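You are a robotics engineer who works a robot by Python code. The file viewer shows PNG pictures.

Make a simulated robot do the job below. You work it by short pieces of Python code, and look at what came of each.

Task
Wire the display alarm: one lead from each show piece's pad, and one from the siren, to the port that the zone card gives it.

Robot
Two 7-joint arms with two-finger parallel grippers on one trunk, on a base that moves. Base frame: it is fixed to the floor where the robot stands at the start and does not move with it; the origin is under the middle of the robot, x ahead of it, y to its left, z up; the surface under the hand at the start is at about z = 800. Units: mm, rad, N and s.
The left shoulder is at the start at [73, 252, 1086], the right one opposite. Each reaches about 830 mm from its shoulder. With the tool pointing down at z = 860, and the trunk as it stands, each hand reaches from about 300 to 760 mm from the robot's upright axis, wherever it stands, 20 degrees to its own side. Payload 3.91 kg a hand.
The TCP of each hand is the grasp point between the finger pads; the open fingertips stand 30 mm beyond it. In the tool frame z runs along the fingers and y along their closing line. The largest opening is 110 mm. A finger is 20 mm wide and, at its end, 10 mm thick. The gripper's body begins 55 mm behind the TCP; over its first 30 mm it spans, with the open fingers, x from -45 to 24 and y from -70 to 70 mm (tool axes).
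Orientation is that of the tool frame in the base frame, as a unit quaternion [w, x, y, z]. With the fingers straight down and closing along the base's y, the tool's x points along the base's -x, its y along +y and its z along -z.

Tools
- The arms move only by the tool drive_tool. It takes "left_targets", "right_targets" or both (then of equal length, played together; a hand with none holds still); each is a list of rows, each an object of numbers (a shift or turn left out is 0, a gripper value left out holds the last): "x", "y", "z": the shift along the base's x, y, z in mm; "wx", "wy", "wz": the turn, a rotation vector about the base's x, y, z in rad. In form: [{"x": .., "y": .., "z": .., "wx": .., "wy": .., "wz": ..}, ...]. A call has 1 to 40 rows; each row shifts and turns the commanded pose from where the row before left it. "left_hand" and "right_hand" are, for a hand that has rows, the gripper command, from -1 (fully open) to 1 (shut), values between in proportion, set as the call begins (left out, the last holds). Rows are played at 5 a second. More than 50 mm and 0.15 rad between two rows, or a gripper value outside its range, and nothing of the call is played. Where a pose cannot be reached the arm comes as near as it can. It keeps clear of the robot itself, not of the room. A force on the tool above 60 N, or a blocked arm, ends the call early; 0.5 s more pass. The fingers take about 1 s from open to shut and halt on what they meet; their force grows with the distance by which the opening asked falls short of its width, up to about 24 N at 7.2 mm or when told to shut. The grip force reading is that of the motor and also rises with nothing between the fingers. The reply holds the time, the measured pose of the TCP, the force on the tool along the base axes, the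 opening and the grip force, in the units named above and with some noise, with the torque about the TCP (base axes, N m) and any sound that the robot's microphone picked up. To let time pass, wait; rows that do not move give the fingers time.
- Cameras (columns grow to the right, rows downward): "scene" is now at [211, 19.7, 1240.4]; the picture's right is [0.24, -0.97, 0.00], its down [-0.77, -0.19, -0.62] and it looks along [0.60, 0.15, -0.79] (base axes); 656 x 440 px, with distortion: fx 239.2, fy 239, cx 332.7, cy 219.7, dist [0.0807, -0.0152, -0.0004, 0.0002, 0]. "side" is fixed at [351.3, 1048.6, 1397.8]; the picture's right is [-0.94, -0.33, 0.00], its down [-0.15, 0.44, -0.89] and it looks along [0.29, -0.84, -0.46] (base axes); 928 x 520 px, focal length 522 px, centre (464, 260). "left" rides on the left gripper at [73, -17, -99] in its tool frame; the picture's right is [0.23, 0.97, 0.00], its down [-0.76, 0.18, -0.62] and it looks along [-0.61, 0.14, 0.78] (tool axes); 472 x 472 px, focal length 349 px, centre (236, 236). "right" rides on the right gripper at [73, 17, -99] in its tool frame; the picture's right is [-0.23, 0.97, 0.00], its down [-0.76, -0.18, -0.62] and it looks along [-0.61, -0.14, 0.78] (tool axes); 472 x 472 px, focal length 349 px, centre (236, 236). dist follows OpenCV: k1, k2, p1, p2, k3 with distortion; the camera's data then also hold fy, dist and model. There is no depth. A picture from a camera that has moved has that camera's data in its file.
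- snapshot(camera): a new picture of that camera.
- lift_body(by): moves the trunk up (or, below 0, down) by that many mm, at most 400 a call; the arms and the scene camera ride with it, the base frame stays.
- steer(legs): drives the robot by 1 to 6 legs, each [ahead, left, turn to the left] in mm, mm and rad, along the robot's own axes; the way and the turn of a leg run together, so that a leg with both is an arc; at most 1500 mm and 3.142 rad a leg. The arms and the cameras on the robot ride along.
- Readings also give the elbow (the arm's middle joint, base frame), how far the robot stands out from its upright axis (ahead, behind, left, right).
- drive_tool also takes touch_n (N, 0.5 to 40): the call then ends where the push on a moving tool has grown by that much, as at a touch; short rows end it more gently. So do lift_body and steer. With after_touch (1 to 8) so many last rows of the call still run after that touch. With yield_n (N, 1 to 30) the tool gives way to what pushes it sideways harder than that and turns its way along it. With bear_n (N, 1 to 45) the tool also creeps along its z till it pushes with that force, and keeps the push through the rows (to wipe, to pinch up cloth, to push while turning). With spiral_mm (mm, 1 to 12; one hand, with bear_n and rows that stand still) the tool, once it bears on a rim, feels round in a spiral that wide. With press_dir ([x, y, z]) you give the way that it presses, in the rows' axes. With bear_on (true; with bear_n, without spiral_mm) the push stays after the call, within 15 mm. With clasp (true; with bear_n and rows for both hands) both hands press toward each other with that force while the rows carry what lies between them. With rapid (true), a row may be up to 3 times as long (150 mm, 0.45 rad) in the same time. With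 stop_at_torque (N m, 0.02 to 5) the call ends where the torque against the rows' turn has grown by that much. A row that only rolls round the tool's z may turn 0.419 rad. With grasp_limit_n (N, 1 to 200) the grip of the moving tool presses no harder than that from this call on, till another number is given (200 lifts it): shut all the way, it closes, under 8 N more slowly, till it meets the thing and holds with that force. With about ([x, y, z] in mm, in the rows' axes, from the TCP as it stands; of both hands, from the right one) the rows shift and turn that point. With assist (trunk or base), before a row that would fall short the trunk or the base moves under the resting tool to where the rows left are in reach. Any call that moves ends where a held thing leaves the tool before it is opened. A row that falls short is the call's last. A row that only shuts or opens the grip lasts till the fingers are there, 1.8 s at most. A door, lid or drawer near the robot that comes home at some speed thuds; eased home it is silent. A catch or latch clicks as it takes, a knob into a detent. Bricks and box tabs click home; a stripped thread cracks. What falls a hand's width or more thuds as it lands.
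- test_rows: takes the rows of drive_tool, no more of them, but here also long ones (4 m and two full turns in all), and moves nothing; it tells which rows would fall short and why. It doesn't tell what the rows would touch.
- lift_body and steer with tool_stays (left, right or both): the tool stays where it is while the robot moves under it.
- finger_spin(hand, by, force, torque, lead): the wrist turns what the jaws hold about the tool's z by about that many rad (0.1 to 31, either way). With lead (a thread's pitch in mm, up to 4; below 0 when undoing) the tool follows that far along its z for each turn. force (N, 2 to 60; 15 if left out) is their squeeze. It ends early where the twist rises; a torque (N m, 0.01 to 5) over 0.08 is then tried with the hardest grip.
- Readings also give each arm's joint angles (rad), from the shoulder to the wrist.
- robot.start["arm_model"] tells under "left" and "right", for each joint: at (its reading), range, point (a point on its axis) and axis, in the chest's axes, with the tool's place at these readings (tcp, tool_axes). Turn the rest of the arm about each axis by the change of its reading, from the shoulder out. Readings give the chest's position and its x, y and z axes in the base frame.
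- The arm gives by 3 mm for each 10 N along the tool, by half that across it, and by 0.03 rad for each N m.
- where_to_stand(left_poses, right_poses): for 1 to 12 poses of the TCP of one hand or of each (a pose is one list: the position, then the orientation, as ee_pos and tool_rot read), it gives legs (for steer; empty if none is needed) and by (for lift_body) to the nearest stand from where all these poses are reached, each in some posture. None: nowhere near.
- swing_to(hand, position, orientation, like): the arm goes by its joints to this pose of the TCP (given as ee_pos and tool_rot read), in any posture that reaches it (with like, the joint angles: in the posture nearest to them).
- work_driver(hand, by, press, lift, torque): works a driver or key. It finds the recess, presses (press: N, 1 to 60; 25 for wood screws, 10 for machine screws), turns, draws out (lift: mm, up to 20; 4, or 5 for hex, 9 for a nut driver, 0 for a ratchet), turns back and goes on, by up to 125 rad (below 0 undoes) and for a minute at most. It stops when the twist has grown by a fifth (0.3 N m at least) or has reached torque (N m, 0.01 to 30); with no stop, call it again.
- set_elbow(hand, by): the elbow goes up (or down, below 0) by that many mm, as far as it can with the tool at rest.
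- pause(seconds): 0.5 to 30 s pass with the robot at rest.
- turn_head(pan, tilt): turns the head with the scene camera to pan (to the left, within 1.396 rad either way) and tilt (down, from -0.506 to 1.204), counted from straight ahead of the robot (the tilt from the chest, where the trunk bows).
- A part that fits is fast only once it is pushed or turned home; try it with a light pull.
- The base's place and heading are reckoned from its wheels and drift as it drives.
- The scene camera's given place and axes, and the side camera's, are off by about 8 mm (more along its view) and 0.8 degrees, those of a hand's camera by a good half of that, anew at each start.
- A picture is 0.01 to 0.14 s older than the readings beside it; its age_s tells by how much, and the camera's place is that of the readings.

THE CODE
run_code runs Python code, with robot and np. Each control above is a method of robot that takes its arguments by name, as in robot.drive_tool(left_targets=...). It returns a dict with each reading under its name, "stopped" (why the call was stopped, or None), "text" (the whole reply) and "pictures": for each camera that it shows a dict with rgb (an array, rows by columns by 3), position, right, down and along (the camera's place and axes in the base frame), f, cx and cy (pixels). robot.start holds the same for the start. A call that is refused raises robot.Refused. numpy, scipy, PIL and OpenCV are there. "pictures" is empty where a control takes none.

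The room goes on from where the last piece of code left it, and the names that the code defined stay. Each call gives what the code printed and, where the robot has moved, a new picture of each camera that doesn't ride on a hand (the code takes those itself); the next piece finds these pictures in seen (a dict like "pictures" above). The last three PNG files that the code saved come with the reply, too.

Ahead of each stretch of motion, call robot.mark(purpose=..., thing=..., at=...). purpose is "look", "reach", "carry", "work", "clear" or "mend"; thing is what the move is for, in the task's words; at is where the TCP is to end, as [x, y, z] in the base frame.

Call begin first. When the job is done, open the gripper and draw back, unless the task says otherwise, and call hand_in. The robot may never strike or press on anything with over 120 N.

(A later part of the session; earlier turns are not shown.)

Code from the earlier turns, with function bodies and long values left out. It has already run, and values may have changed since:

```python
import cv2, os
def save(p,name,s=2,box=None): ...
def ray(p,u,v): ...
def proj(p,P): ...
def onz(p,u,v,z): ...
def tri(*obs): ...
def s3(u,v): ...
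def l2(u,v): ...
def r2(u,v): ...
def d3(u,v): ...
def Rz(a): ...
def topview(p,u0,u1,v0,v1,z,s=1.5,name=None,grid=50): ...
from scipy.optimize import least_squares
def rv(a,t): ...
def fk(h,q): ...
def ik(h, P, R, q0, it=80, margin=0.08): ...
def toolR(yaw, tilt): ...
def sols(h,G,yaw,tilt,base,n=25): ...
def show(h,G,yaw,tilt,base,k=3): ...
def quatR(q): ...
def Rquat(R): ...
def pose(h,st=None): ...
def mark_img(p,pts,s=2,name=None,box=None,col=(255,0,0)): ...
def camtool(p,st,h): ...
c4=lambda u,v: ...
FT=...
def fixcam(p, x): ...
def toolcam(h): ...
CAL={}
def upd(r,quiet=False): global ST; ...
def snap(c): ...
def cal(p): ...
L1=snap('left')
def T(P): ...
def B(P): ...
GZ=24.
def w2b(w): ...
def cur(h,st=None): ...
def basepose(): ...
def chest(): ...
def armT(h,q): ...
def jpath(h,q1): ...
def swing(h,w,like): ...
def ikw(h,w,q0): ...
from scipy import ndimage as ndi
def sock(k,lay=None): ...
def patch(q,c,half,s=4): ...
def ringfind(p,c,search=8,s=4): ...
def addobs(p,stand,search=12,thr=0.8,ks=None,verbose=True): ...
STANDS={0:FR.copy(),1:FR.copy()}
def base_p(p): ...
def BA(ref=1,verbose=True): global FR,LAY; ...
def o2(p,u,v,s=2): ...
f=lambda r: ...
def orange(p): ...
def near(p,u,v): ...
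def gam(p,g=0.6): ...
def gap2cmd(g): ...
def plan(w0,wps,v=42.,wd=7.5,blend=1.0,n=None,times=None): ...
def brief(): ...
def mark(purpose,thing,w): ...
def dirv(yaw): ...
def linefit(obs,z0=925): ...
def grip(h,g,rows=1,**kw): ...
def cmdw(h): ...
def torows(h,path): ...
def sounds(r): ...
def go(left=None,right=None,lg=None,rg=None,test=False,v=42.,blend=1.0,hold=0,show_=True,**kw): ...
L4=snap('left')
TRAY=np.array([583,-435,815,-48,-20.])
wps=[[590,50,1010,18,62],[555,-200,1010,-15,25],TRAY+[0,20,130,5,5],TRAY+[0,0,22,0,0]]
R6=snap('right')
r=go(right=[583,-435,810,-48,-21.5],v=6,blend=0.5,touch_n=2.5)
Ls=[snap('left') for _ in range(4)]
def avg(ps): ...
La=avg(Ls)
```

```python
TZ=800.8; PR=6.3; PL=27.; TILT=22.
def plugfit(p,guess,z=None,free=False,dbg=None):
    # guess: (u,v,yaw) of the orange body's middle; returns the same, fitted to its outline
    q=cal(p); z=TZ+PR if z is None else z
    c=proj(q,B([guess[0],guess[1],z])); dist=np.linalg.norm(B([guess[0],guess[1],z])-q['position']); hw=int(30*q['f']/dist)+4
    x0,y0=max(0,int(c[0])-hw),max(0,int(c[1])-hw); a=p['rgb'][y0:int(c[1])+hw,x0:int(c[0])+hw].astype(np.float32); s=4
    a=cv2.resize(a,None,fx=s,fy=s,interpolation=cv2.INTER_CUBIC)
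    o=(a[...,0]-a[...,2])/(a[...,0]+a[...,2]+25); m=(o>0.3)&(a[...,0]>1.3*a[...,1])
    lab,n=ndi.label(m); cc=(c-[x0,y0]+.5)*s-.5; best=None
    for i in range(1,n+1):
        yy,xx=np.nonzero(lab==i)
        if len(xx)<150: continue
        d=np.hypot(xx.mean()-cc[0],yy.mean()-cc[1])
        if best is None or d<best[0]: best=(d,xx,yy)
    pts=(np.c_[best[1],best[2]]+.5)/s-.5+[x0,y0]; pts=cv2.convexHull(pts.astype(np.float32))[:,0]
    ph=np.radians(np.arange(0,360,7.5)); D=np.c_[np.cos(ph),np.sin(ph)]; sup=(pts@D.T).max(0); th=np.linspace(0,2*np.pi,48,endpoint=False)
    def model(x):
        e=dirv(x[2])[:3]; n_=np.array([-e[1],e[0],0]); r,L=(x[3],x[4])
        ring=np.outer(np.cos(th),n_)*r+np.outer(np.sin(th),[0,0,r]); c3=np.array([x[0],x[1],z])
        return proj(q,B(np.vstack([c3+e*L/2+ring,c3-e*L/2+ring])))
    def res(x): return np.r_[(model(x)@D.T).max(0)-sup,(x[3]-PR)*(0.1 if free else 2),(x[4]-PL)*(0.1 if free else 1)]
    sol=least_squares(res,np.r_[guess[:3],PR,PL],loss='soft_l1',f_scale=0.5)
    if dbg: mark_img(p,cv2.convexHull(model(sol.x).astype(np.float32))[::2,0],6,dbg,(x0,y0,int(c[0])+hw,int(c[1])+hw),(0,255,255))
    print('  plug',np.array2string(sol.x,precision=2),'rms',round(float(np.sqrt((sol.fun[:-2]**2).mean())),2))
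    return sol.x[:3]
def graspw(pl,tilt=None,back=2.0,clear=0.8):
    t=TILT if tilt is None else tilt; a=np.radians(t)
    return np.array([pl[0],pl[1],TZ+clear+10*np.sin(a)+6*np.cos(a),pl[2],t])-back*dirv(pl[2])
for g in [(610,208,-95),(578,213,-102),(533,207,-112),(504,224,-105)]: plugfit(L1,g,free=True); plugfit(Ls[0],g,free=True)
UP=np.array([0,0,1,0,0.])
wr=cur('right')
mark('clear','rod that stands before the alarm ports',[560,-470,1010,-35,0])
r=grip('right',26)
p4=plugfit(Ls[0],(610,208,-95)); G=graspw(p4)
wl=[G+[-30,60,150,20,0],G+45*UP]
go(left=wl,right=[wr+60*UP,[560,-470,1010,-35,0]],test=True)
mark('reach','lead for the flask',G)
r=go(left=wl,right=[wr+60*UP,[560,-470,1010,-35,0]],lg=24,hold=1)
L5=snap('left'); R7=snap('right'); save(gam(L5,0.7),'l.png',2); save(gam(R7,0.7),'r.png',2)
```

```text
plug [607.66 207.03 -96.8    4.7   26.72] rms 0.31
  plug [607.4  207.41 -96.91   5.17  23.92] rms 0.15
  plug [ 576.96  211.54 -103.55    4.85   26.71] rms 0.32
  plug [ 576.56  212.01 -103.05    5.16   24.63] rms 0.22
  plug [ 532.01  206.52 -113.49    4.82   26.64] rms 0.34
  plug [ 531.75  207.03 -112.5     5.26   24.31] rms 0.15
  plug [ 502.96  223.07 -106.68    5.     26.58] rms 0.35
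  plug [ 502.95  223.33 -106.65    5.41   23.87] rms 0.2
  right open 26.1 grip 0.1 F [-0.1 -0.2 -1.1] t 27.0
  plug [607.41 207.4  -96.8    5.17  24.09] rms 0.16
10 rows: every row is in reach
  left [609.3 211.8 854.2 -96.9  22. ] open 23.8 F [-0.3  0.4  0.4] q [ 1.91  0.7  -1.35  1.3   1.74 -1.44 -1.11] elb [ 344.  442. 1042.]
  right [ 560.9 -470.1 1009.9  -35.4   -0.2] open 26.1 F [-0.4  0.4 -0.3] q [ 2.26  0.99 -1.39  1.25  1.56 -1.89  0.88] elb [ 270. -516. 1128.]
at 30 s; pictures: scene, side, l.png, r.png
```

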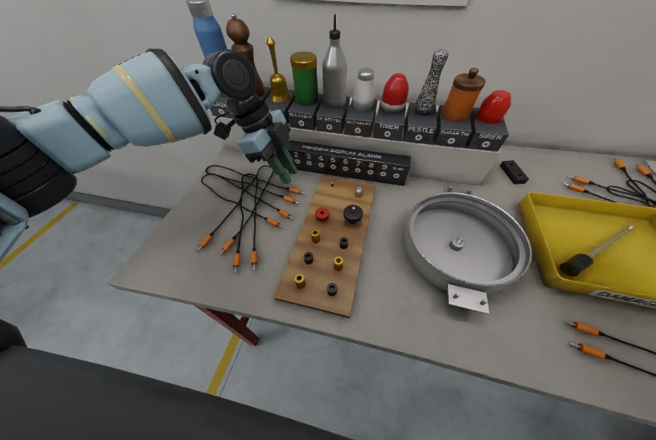

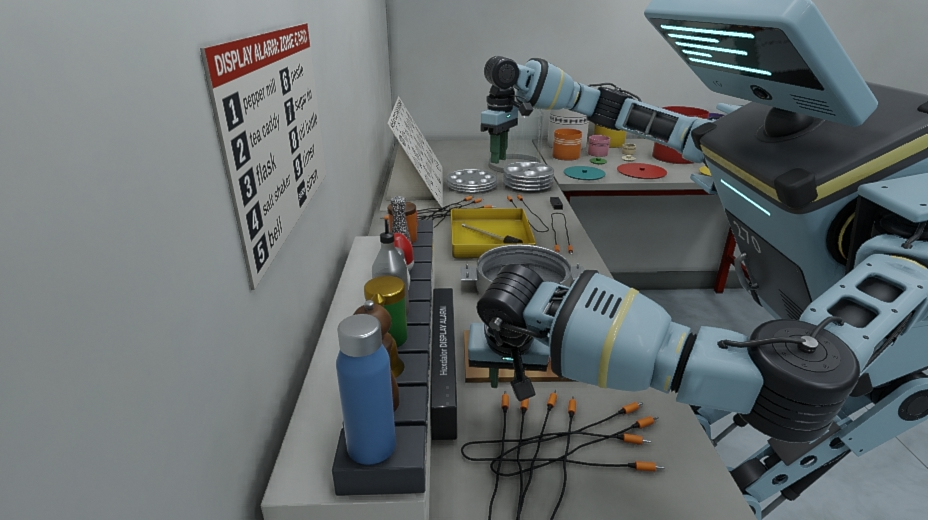

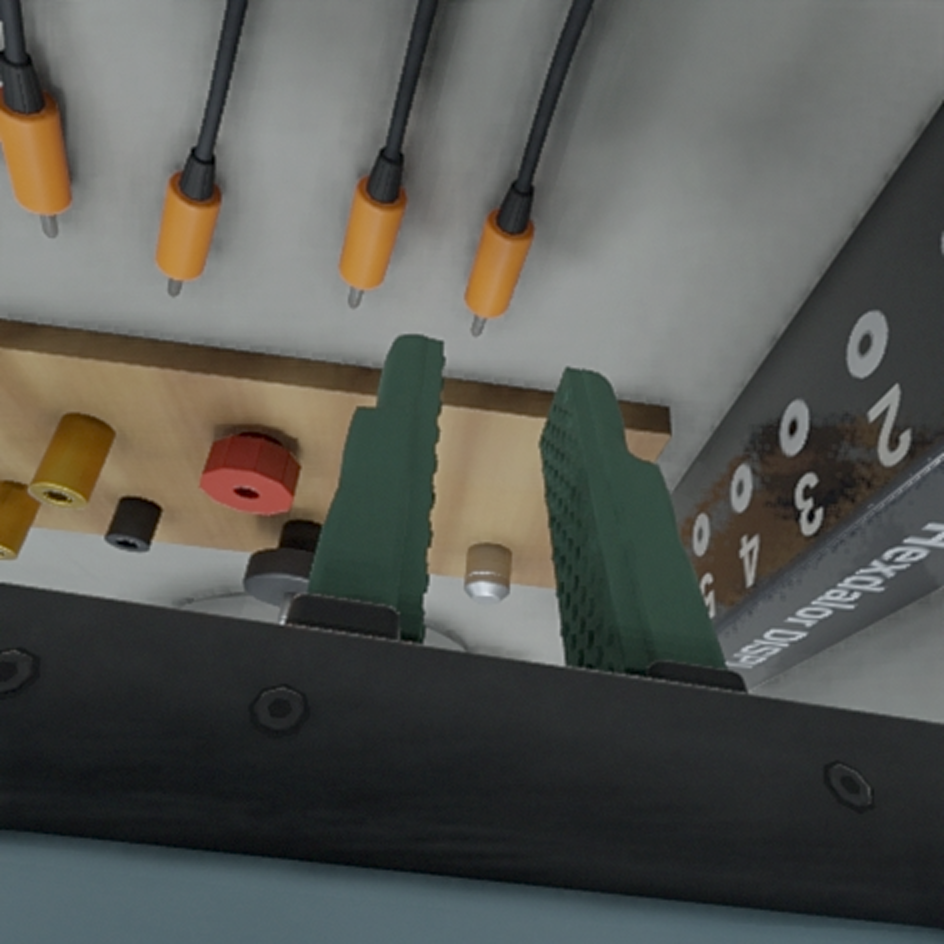

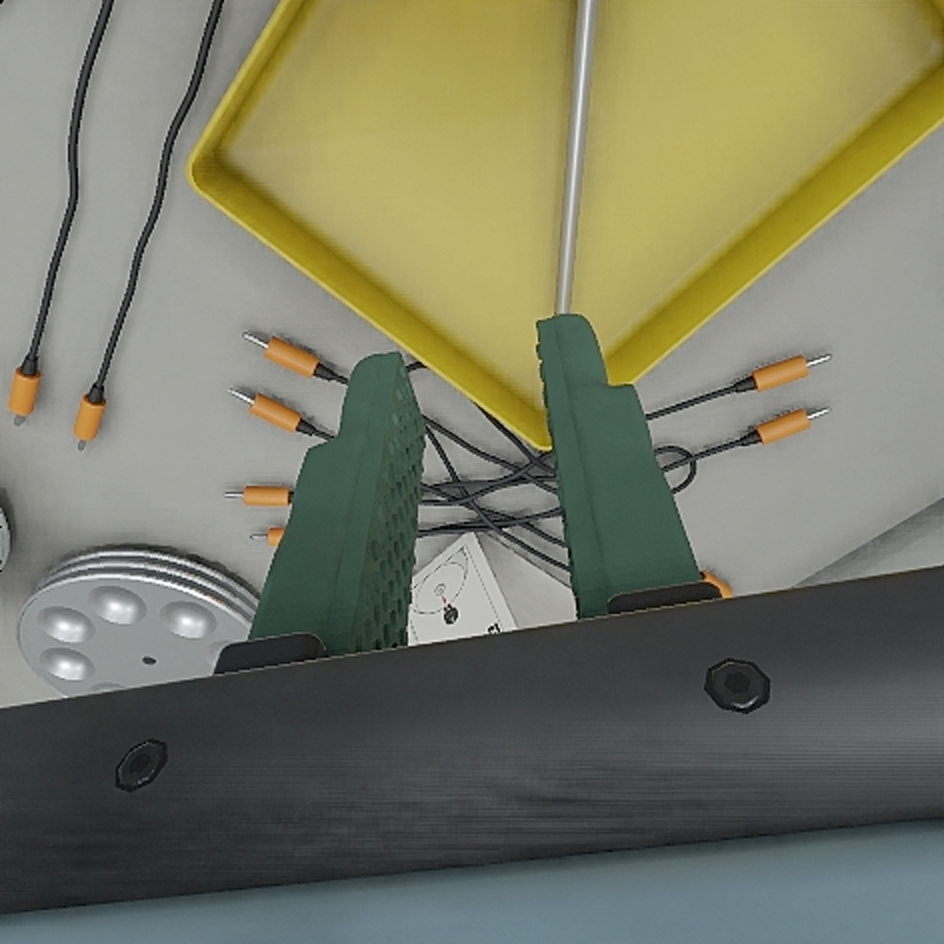

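```python
h2=lambda u,v:((u+.5)/2-.5,(v+.5)/2-.5)
FT['left']+=[((10,-11.9,30),h2(442,341)),((10,11.9,30),h2(566,368)),((-10,11.9,30),h2(541,440))]
FT['right']+=[((10,-13,30),h2(399,353)),((-10,-13,30),h2(424,425)),((10,13,30),h2(538,320))]
addobs(L5,1,6,0.85); BA(); FR=STANDS[1].copy()
for g in [(607,207,-97),(577,212,-103),(532,207,-113)]: plugfit(L5,g,free=True,dbg='p%d.png'%g[0]); plugfit(Ls[0],g,free=True)
print('tips',T(onz(*o2(L5,476,335),806.5)),T(onz(*o2(L5,355,307),806.5)))
```

```text
left [(2, 0.96, [-1.4, -2.1]), (3, 0.96, [-1.6, -2.0]), (4, 0.97, [-2.0, -1.8]), (5, 0.96, [-2.3, -1.6])]
LAY [686.47 252.76  31.9  831.35 726.24 418.64  68.77 915.08] sd [0.55 1.19 0.05 0.54 0.52 1.26 0.09 0.55]
left [-3.5 -5.1  2.4] [ 0.42 -0.6  -0.07] sd [0.4 0.3 0.5]
right [-1.3 -2.   4.6] [ 0.07 -0.05  0.12] sd [0.4 0.4 0.5]
scene [ 2.  -2.4  7.7] [-0.73  0.12  0.53] sd [1.4 2.7 1.2]
stand 0 [ 1.  -0.8] 21.09
stand 1 [-0. -0.] 21.38
rms [0.04, 0.04, 0.05, 0.03, 0.03, 0.08, 0.04, 0.06, 0.08] cost 46.7
  plug [607.48 207.46 -96.9    5.63  24.1 ] rms 0.44
  plug [606.56 207.59 -97.27   5.16  23.86] rms 0.15
  plug [ 577.03  212.02 -103.57    5.62   24.17] rms 0.46
  plug [ 575.82  212.14 -103.1     5.15   24.59] rms 0.22
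  plug [ 532.52  206.91 -113.07    5.59   24.3 ] rms 0.45
  plug [ 531.13  207.11 -112.53    5.25   24.28] rms 0.15
tips [604.7 181.  806.5] [571.6 186.2 806.5]
at 30 s; pictures: p607.png, p577.png, p532.png
```

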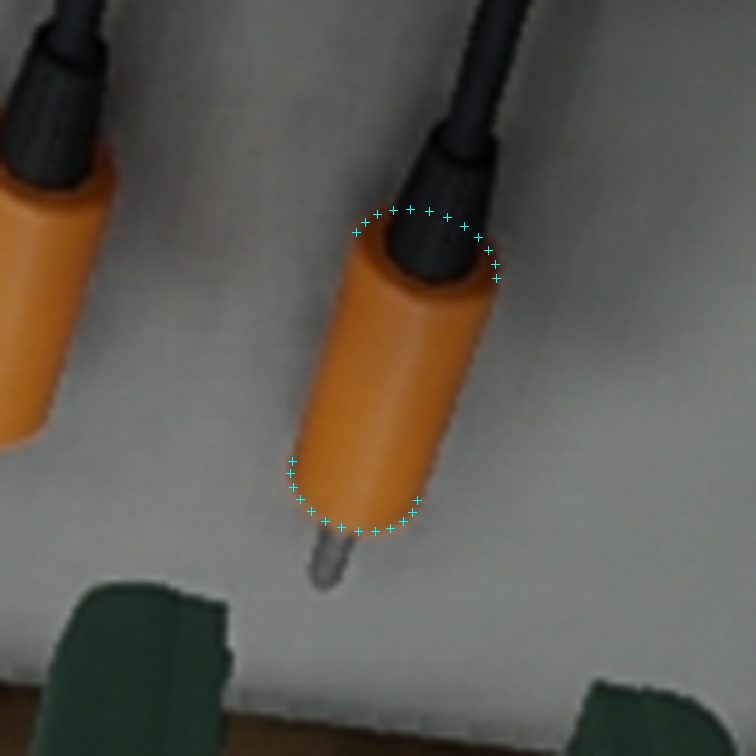

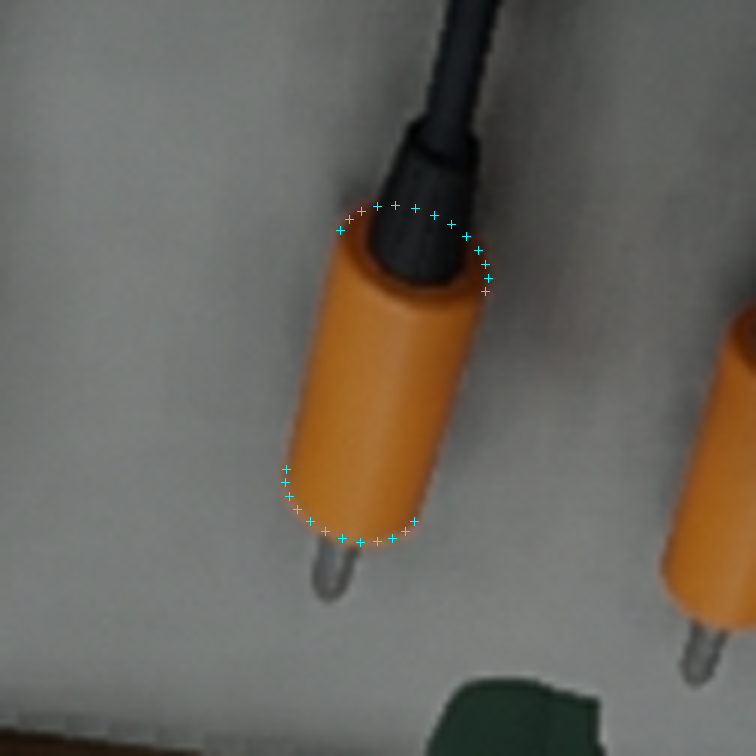

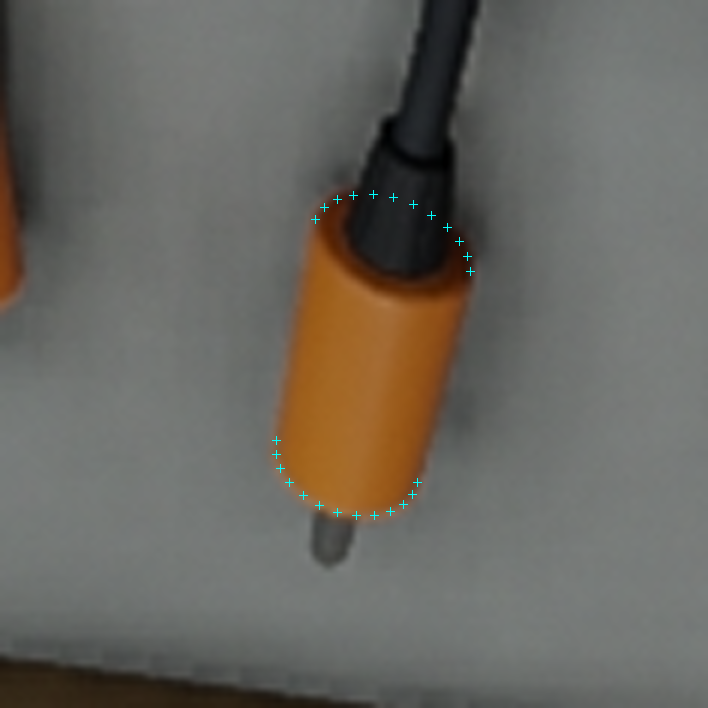

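```python
PR=5.5; PL=24.5
p4=plugfit(L5,(607,207,-97)); G=graspw(p4,clear=0)
def rowsT(*ds):
    return [dict(zip('xyz',map(float,Rz(FR[2])@np.array(d,float)))) for d in ds]
r=go(left=G+8*UP,v=25,blend=0.5,show_=False)
r=go(left=G-3*UP,v=3,blend=0.3,touch_n=3.5)
print(G); L6=snap('left'); save(gam(L6,0.7),'l.png',4,(140,90,340,300))
```

```text
plug [607.51 206.71 -96.9    5.64  24.34] rms 0.45
STOPPED: stopped in row 5 (left hand): the force on the tool changed by as much as was asked; the commanded pose now lies on the row's line, as far along as the tool got
  > stopped in row 5 (left hand): the force on the tool changed by as much as was asked; the commanded pose now lies on the row's line, as far along as the tool got
  left [608.  210.3 809.5 -97.   21.9] open 23.8 F [ 0.7 -0.3  0.5] q [ 1.86  0.69 -1.39  1.29  1.72 -1.36 -1.14] elb [ 348.  438. 1028.]
  right [ 560.6 -470.4 1009.5  -35.4   -0.4] open 26.1 F [-0.3 -1.2  0.9] q [ 2.29  0.99 -1.44  1.25  1.58 -1.88  0.88] elb [ 270. -517. 1132.]
[607.8 208.7 810.1 -96.9  22. ]
at 32 s; pictures: scene, side, l.png
```

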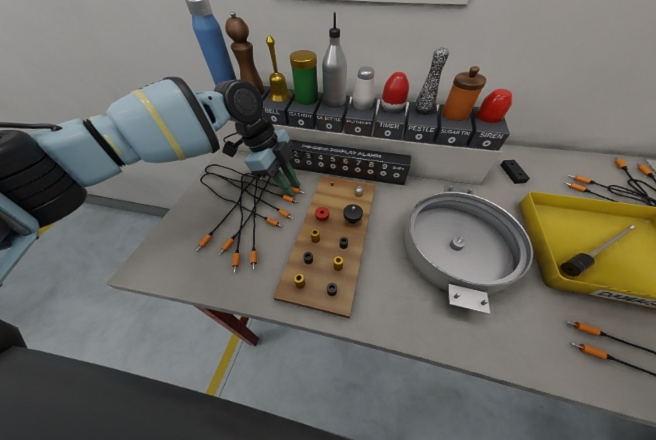

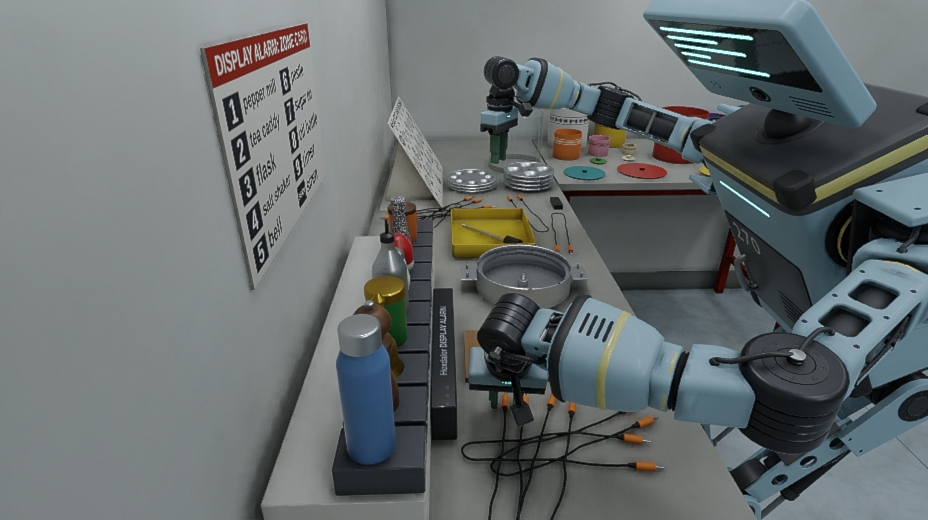

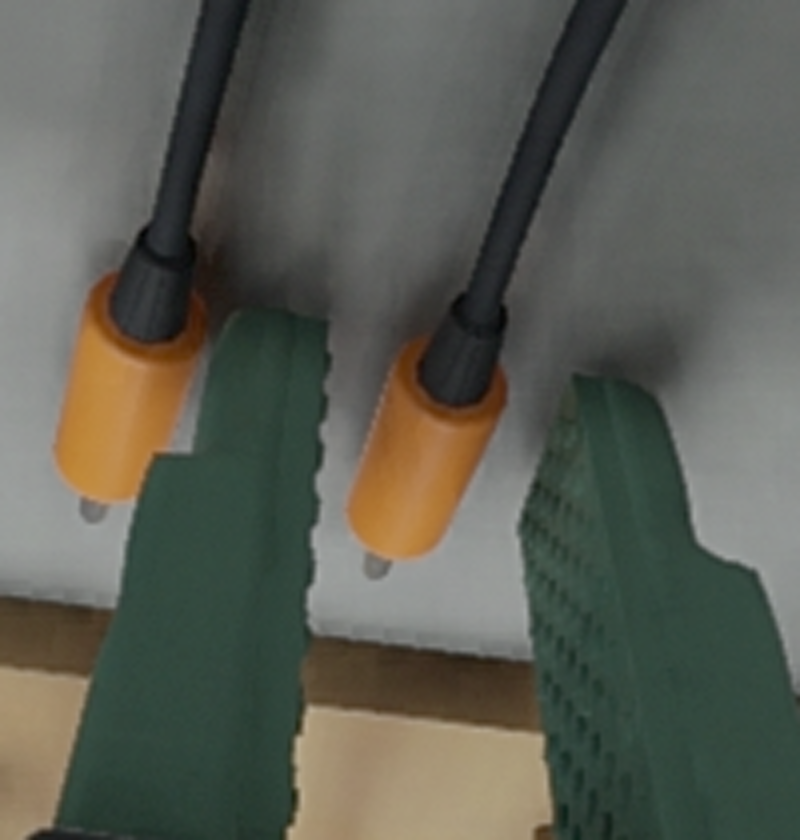

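```python
TZ=800.2
pl=plugfit(L6,p4); print(cur('left'))
r=grip('left',0)
L7=snap('left'); save(gam(L7,0.7),'l.png',6,(180,130,300,270))
def camT(p):
    # calibrated hand camera in its tool frame
    h=p['cam']; q=fixcam(toolcam(h),CAL[h]); q['rgb']=p['rgb']; return q
def inhand(p,tilt=None,dbg=None,x0=(0,-3.8,0)):
    # plug middle relative to G in the plug-level frame (ahead, up) and its pitch
    q=camT(p); t=TILT if tilt is None else tilt; Rt=toolR(0,t); s=4; X0,Y0=170,110
    a=cv2.resize(p['rgb'][Y0:290,X0:310].astype(np.float32),None,fx=s,fy=s,interpolation=cv2.INTER_CUBIC)
    o=(a[...,0]-a[...,2])/(a[...,0]+a[...,2]+25); m=(o>0.25)&(a[...,0]>1.25*a[...,1])
    lab,n=ndi.label(m); c=(proj(q,np.array([0,0,27.]))-[X0,Y0])*s
    best=min(((np.hypot(xx.mean()-c[0],yy.mean()-c[1]),xx,yy) for yy,xx in(np.nonzero(lab==i) for i in range(1,n+1)) if len(xx)>300),key=lambda b:b[0])
    pts=(np.c_[best[1],best[2]]+.5)/s-.5+[X0,Y0]
    return pts,q,Rt
pts,q,Rt=inhand(L7)
w=cur('left'); d=Rz(np.radians(w[3])).T@(np.r_[pl[:2],TZ+PR]-w[:3]); print('rel',d)
def plugpts(q,Rt,d,pitch=0):
    th=np.linspace(0,2*np.pi,24,endpoint=False); e=np.array([np.cos(pitch),0,np.sin(pitch)]); n2=np.array([-e[2],0,e[0]])
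    ring=np.outer(np.cos(th),[0,1,0])+np.outer(np.sin(th),n2)
    P=np.vstack([d+e*12.5+PR*ring,d-e*12.5+PR*ring,d+e*26.3+0*ring[:1]])
    return proj(q,P@Rt+[0,0,GZ])
mark_img(gam(L7,0.7),plugpts(q,Rt,np.array([d[0],0,d[2]])),10,'l.png',(200,150,290,270),(0,255,255));
```

```text
plug [607.98 208.11 -96.86   5.6   24.03] rms 0.63
[608.  210.3 809.5 -97.   21.9]
  left open 10.8 grip 24.1 F [ 0.9 -0.   0.7] t 33.0
rel [ 2.2 -0.9 -3.7]
at 33 s; pictures: scene, side, l.png
```

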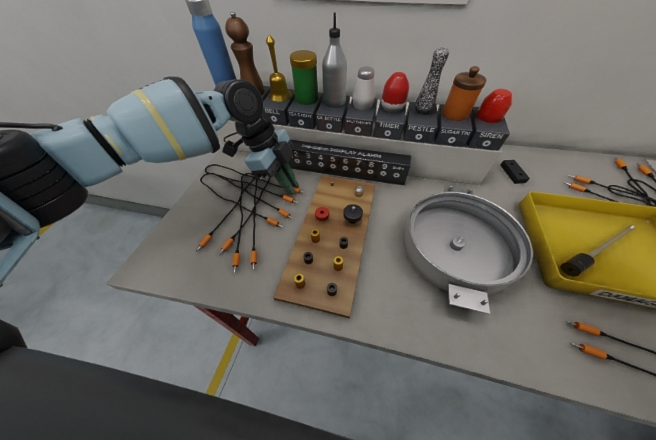

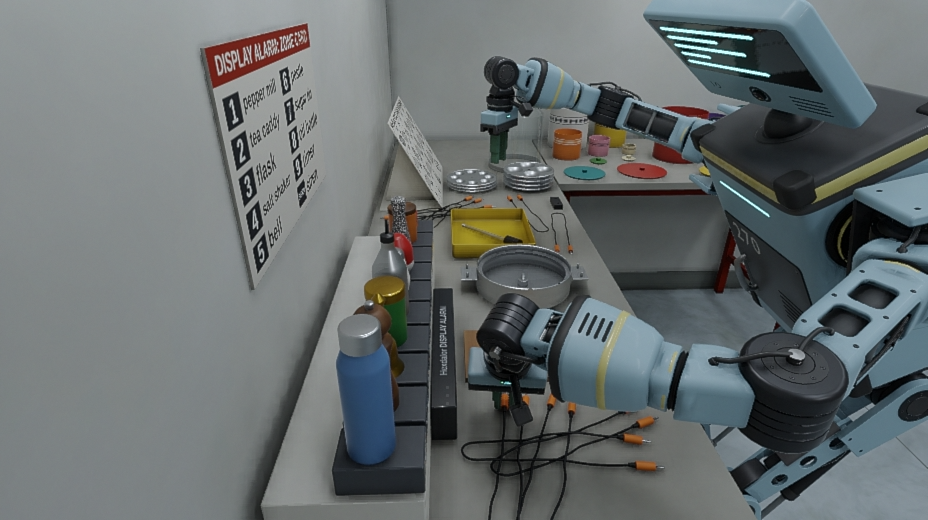

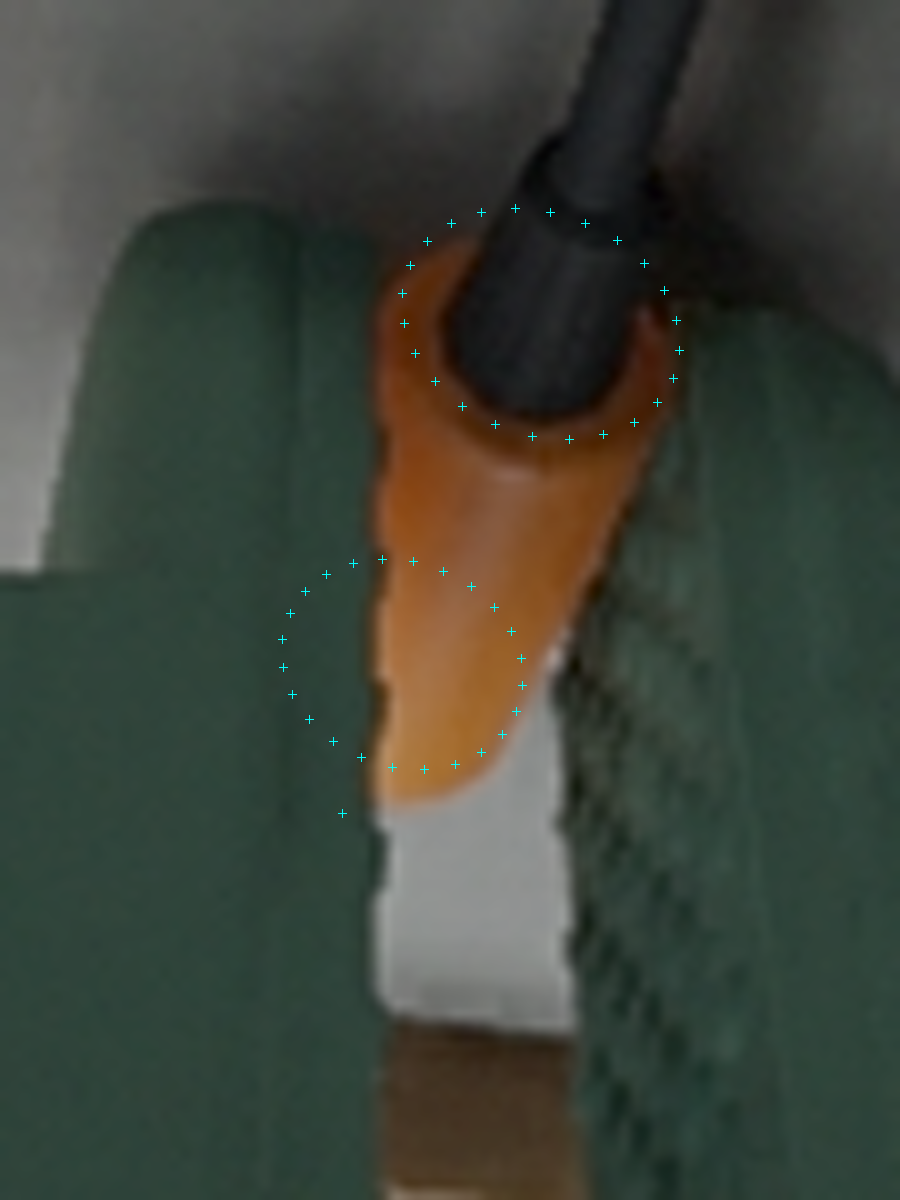

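```python
BL=12.7; TIP=26.6
def inhand(p,tilt=None,dbg=None,prior=(2.5,0,-3.6)):
    q=camT(p); t=TILT if tilt is None else tilt; Rt=toolR(0,t); s=6; X0,Y0,X1,Y1=180,130,300,270
    a=p['rgb'][Y0:Y1,X0:X1].astype(np.float32); a=cv2.GaussianBlur(a,(0,0),0.5)
    o=np.clip(((a[...,0]-a[...,2])/(a[...,0]+a[...,2]+12))/0.5,0,1)*np.clip((a[...,0]/(a[...,1]+3)-1.0)/0.35,0,1)
    green=ndi.binary_dilation((a[...,1]>a[...,0]*1.08+1)&(a[...,1]>a[...,2]*1.03),iterations=1)
    th=np.linspace(0,2*np.pi,40,endpoint=False)
    def hulls(x):
        d=x[:3]; e=np.array([np.cos(x[3]),0,np.sin(x[3])]); n2=np.array([-e[2],0,e[0]]); ring=np.outer(np.cos(th),[0,1,0])+np.outer(np.sin(th),n2)
        f_=lambda P:cv2.convexHull(proj(q,P@Rt+[0,0,GZ]).astype(np.float32))[:,0]
        return f_(np.vstack([d+e*BL+PR*ring,d-e*BL+PR*ring])),f_(np.vstack([d-e*BL+3.7*ring,d-e*(BL+10)+2.7*ring]))
    yy,xx=np.mgrid[Y0:Y1,X0:X1]; XY=np.c_[xx.ravel(),yy.ravel()].astype(float)
    def sd(Hl,P):
        Hl=Hl.astype(float); E=np.roll(Hl,-1,0)-Hl; N=np.c_[E[:,1],-E[:,0]]; N/=np.linalg.norm(N,axis=1)[:,None]+1e-9
        if ((Hl.mean(0)-Hl[0])@N[0])>0: N=-N
        return (P@N.T-(Hl*N).sum(1)).max(1)
    x=np.r_[prior,0.]
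    for band,wd in((14,3.),(5,0.8)):
        sel=(sd(hulls(x)[0],XY)<band)&~green.ravel(); P=XY[sel]; ob=o.ravel()[sel]
        def res(x):
            b,k=hulls(x); m=np.clip(0.5-sd(b,P)/(2*wd),0,1)*np.clip(0.5+sd(k,P)/(2*wd),0,1)
            return np.r_[(m-ob)/1.0,(x[0]-prior[0])/3,(x[1]-prior[1])/1.0,(x[2]-prior[2])/0.3,x[3]/0.08]
        sol=least_squares(res,x,diff_step=None,x_scale=[1,1,1,0.05],jac=lambda x:np.array([(res(x+d)-res(x-d))/(2*d.sum()) for d in np.diag([.05,.05,.05,.003])]).T,loss='soft_l1',f_scale=1); x=sol.x
    tip=x[:3]+TIP*np.array([np.cos(x[3]),0,np.sin(x[3])])
    print('  in hand',np.array2string(x[:3],precision=2),'pitch',round(np.degrees(x[3]),1),'tip',np.array2string(tip,precision=2),'cost',round(sol.cost,1))
    if dbg:
        b,k=hulls(x); mark_img(gam(p,0.7),np.vstack([b[::2],k[::3],proj(q,tip@Rt+[0,0,GZ])[None]]),8,dbg,(190,140,290,270),(0,255,255))
    return dict(mid=x[:3],pitch=np.degrees(x[3]),tip=tip,tilt=t)
IH=inhand(L7,dbg='p.png')
def prew(k,ih,gap=20.):
    s_=sock(k); a=np.radians(-ih['pitch']); t=ih['tip']; t=np.array([t[0]*np.cos(a)-t[2]*np.sin(a),t[1],t[0]*np.sin(a)+t[2]*np.cos(a)])
    return np.r_[s_-t-[gap,0,0],0,ih['tilt']-ih['pitch']]
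W=prew(3,IH); print(W); w=cur('left')
wl=[w+30*UP,[615,198,850,-35,TILT],W+[-8,0,3,0,0],W]
go(left=wl,test=True)
mark('carry','lead for the flask, to port 3',prew(3,IH,-14))
r=go(left=wl,hold=2)
L8=snap('left'); save(gam(L8,0.7),'l.png',2); IH2=inhand(L8,dbg='p2.png')
```

```text
in hand [ 3.25  0.19 -3.36] pitch 1.5 tip [29.84  0.19 -2.68] cost 27.9
[636.7 188.8 834.8   0.   20.5]
16 rows: every row is in reach
  left [637.  187.7 834.4   0.1  20.6] open 10.8 F [0.1 0.5 0.2] q [ 1.93  0.64 -1.46  1.59  1.13 -1.37  0.99] elb [ 359.  422. 1040.]
  right [ 560.7 -470.3 1009.5  -35.4   -0.4] open 26.1 F [0.2 0.3 0.7] q [ 2.29  0.99 -1.44  1.25  1.58 -1.88  0.88] elb [ 270. -517. 1132.]
  in hand [ 4.56  0.46 -3.64] pitch 4.6 tip [31.08  0.46 -1.52] cost 18.2
at 37 s; pictures: scene, side, p.png, l.png, p2.png
```

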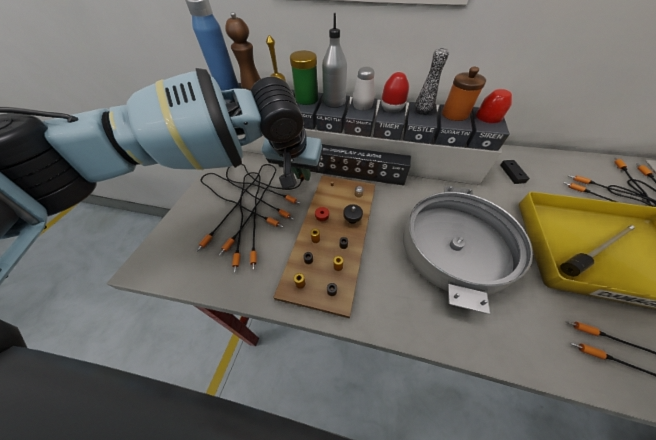

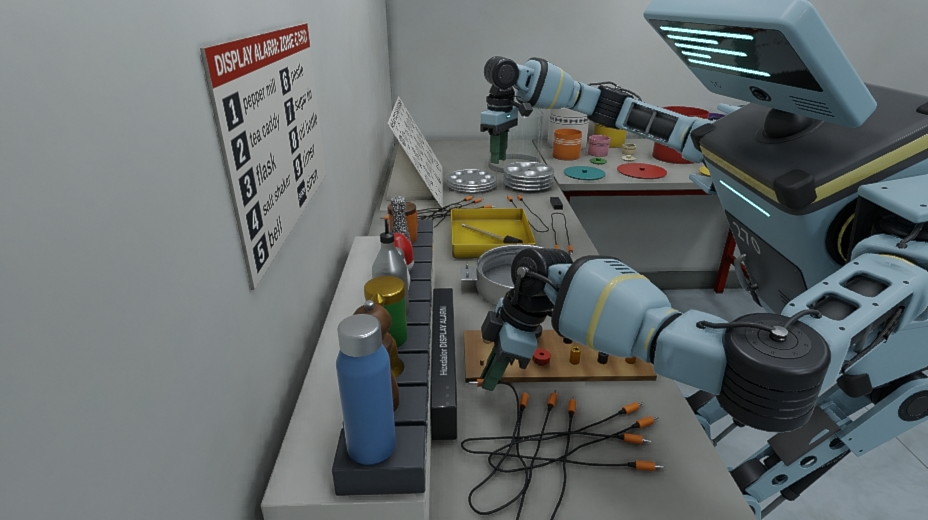

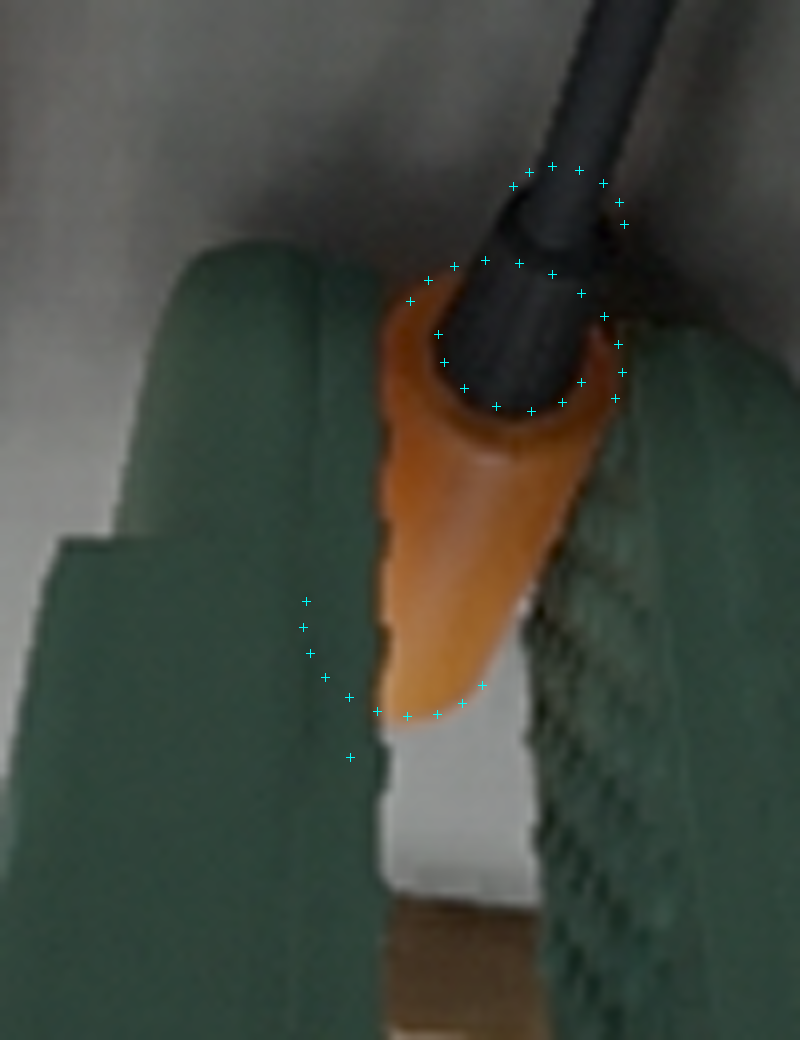

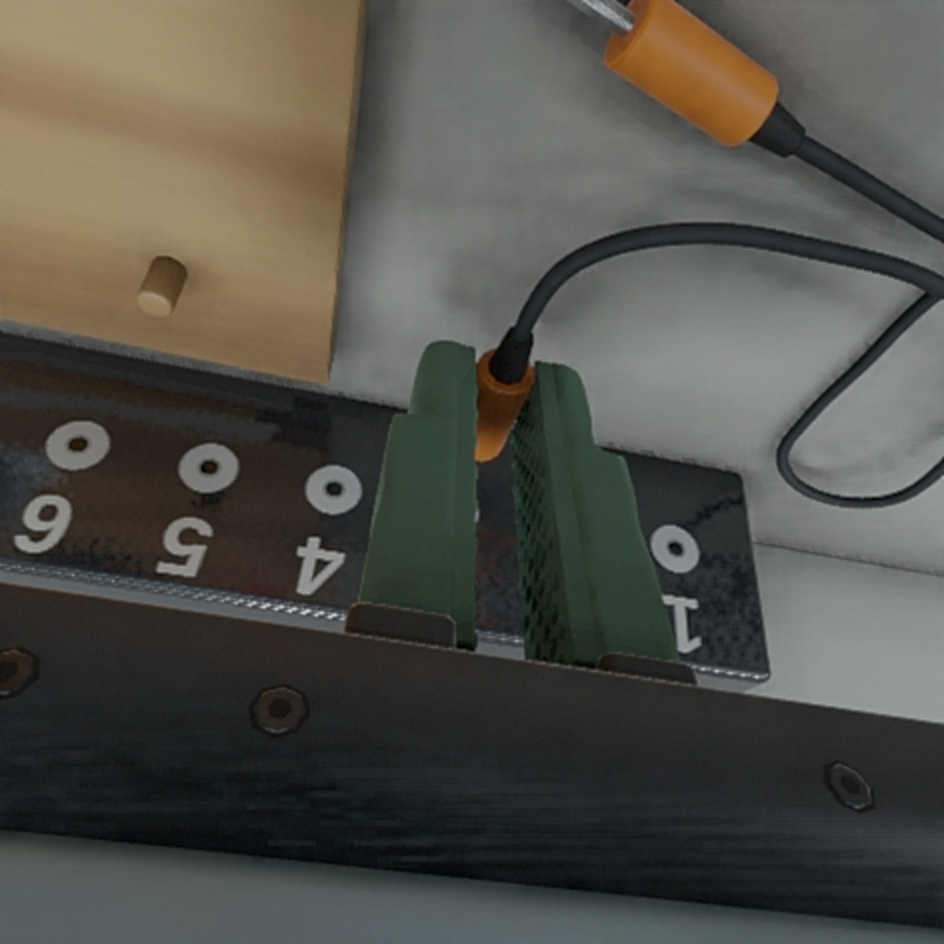

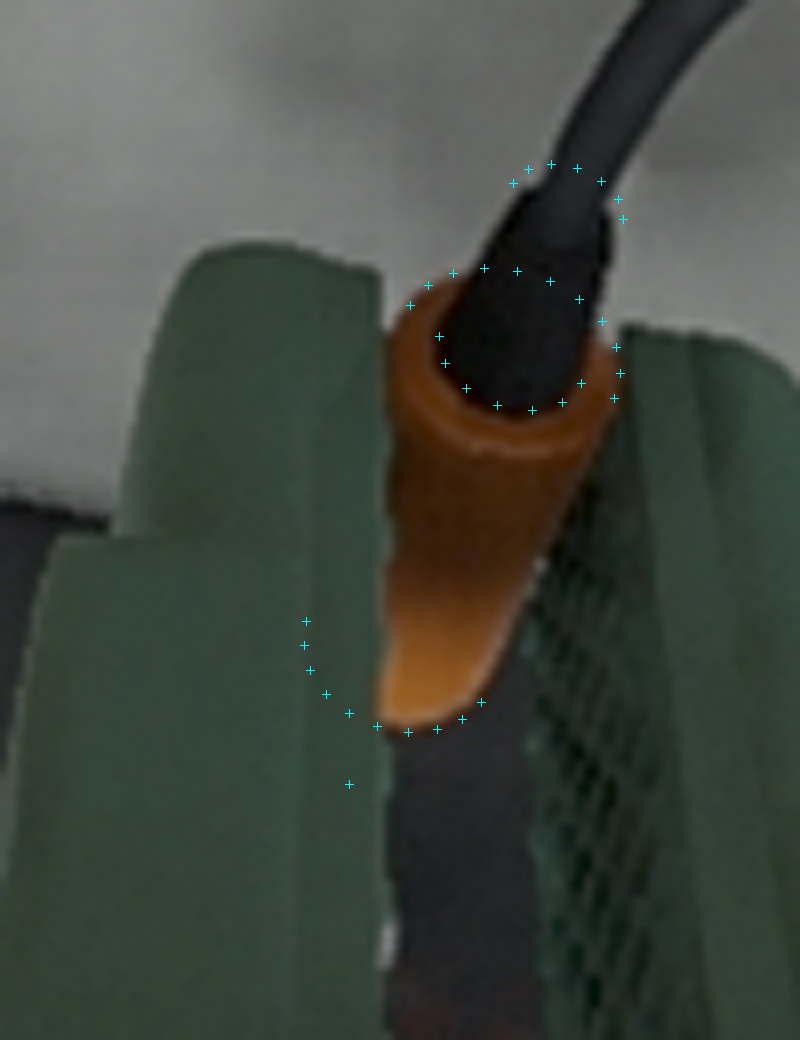

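```python
def edgefit(q,rgb,pfun,x0,prior,side=None,dbg=None,steps=None):
    a=rgb.astype(np.float32); ch=cv2.GaussianBlur(a[...,0]-a[...,2],(0,0),0.5)
    x=np.array(x0,float)
    for rng_ in(7,2.5,1.5):
        P,N=pfun(x); ts=np.arange(-rng_,rng_+.01,0.125); S_=P[:,None,:]+ts[None,:,None]*N[:,None,:]
        val=lambda d:ndi.map_coordinates(ch,[(S_+d*N[:,None,:])[...,1],(S_+d*N[:,None,:])[...,0]],order=3)
        g=val(-0.5)-val(0.5); k=g.argmax(1); E=P+ts[k][:,None]*N; wgt=np.clip(g.max(1)/8,0,1)
        def res(x):
            P2,_=pfun(x); return np.r_[((P2-E)*N).sum(1)*wgt/0.5,prior(x)]
        sol=least_squares(res,x,loss='soft_l1',x_scale=steps if steps is not None else 1.0); x=sol.x
    return x,E,float(np.sqrt(np.mean(sol.fun[:len(E)]**2))*0.5)
def plugedges(q,c,e,side,L,r,rb):
    # outline points of the orange body (front arc, one or both flanks, boot arc) and their outward normals in the picture
    w=q['position']-c; w-=e*(w@e); w/=np.linalg.norm(w); n=np.cross(e,w)
    if (proj(q,c+n)-proj(q,c))[0]<0: n=-n
    P=[];N=[]
    def add(X,Tn,out):
        p0=proj(q,X); t=proj(q,X+0.05*Tn)-p0; t/=np.linalg.norm(t); m=np.array([t[1],-t[0]])
        if m@(proj(q,X+0.05*out)-p0)<0: m=-m
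        P.append(p0); N.append(m)
    for an in np.radians(np.linspace(-75,75,13) if side==0 else side*np.linspace(0,75,12)):
        d=np.cos(an)*w+np.sin(an)*n; add(c+e*L+r*d,-np.sin(an)*w+np.cos(an)*n,d)
    for an in np.radians(np.linspace(-80,80,12)):
        d=np.cos(an)*w+np.sin(an)*n; add(c-e*L+rb*d,-np.sin(an)*w+np.cos(an)*n,-d)
    for sg in((-1,1) if side==0 else (side,)):
        for s_ in np.linspace(-0.5,0.85,7): add(c+e*L*s_+r*sg*n,e,sg*n)
    return np.array(P),np.array(N)
for p,g in((L6,(608,208,-97)),(L5,(607.5,207,-97)),(L5,(577,212,-103.5)),(L6,(577.5,213,-103.5))):
    q=cal(p); pf=lambda x:plugedges(q,B([x[0],x[1],TZ+PR]),Rz(FR[2])@dirv(x[2])[:3],0,x[3],x[4],x[5])
    x,E,rms=edgefit(q,p['rgb'],pf,np.r_[g,12.7,5.5,3.7],lambda x:[0]); print(np.array2string(x,precision=2),round(rms,2))
```

```text
[608.09 208.48 -97.2   12.57   5.63   3.6 ] 0.14
[607.64 206.52 -97.08  12.79   5.66   3.57] 0.11
[ 576.8   211.07 -103.54   12.78    5.66    3.67] 0.13
[ 577.82  212.75 -103.71   12.48    5.6     3.62] 0.46
at 37 s; pictures: none, as the robot has not moved
```

```python
BL=12.65; RA=5.62; RB=3.6
def plugfit2(p,g,dbg=None):
    g=plugfit(p,g); q=cal(p); pf=lambda x:plugedges(q,B([x[0],x[1],TZ+PR]),Rz(FR[2])@dirv(x[2])[:3],0,BL,RA,RB)
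    x,E,rms=edgefit(q,p['rgb'],pf,g,lambda x:[0]); print('  edge fit',np.array2string(x,precision=2),round(rms,2)); return x
def inhand(p,tilt=None,dbg=None,prior=(2.5,0,-3.7),sp=0.1):
    q=camT(p); t=TILT if tilt is None else tilt; Rt=toolR(0,t); side=1 if p['cam']=='left' else -1
    pf=lambda x:plugedges(q,x[:3]@Rt+[0,0,GZ],np.array([np.cos(x[3]),0,np.sin(x[3])])@Rt,side,BL,RA,RB)
    x,E,rms=edgefit(q,p['rgb'],pf,np.r_[prior,0],lambda x:[(x[0]-prior[0])/3,(x[1]-prior[1])/1,(x[2]-prior[2])/0.15,x[3]/sp],steps=[1,1,1,0.05])
    tip=x[:3]+TIP*np.array([np.cos(x[3]),0,np.sin(x[3])])
    print('  in hand',np.array2string(x[:3],precision=2),'pitch',round(np.degrees(x[3]),1),'tip',np.array2string(tip,precision=2),'rms',round(rms,2))
    if dbg: mark_img(gam(p,0.7),np.vstack([E,proj(q,tip@Rt+[0,0,GZ])[None]]),6,dbg,(190,140,290,270),(0,255,255))
    return dict(mid=x[:3],pitch=np.degrees(x[3]),tip=tip,tilt=t)
IH=inhand(L7,dbg='p.png'); IH2=inhand(L8,dbg='p2.png')
def locate(p,search=7,thr=0.86,verbose=True):
    # pose of the tool in the bench's axes from the socket rings in its own picture
    found=addobs(p,None,search,thr,verbose=verbose); h=p['cam']; q0=cal(p)
    ks=[k for k,_ in found]; uv=np.array([r[0] for _,r in found]); Pw=B(np.array([sock(k) for k in ks]))
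    def res(x): return np.r_[(proj(fixcam(q0,x),Pw)-uv).ravel()/0.2,x[:3]/4,x[3:]/0.004]
    s=least_squares(res,np.zeros(6),loss='soft_l1',x_scale=[1,1,1,.005,.005,.005]); q=fixcam(q0,s.x); ct=camT(p)
    Mw=np.array([q['right'],q['down'],q['along']]).T; Mt=np.array([ct['right'],ct['down'],ct['along']]).T
    R=Mw@Mt.T; P=q['position']-R@ct['position']
    if verbose: print('  locate: shift',s.x[:3],'turn',np.degrees(s.x[3:]).round(2),'rms',round(float(np.sqrt(np.mean(s.fun[:-6]**2))*0.2),2))
    return T(P),Rz(FR[2]).T@R
def tiperr(p,k,ih,**kw):
    P,R=locate(p,**kw); tt=ih['tip']@toolR(0,ih['tilt'])+[0,0,GZ]; tip=P+R@tt
    e=R@(np.array([np.cos(np.radians(ih['pitch'])),0,np.sin(np.radians(ih['pitch']))])@toolR(0,ih['tilt']))
    d=sock(k)-tip; print('  socket - tip',np.array2string(d,precision=2),'plug yaw, pitch',np.degrees([np.arctan2(e[1],e[0]),np.arcsin(e[2])]).round(1)); return d,e
d,e=tiperr(L8,3,IH2)
D2=snap('side'); save(D2,'d.png',14,(455,360,530,410))
```

```text
in hand [ 4.3   0.07 -3.68] pitch 0.7 tip [30.9   0.07 -3.36] rms 0.37
  in hand [ 4.31  0.19 -3.69] pitch 1.2 tip [30.9   0.19 -3.13] rms 0.32
left [(1, 0.95, [-1.3, -0.9]), (4, 0.96, [-0.8, -0.9]), (5, 0.96, [-0.7, -0.9]), (6, 0.94, [-0.7, -0.9])]
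  locate: shift [ 0.5  0.8 -1.2] turn [-0.   0.1 -0. ] rms 0.04
  socket - tip [21.35  0.56 -0.02] plug yaw, pitch [ 0.2 -0.4]
at 37 s; pictures: p.png, p2.png, d.png
```

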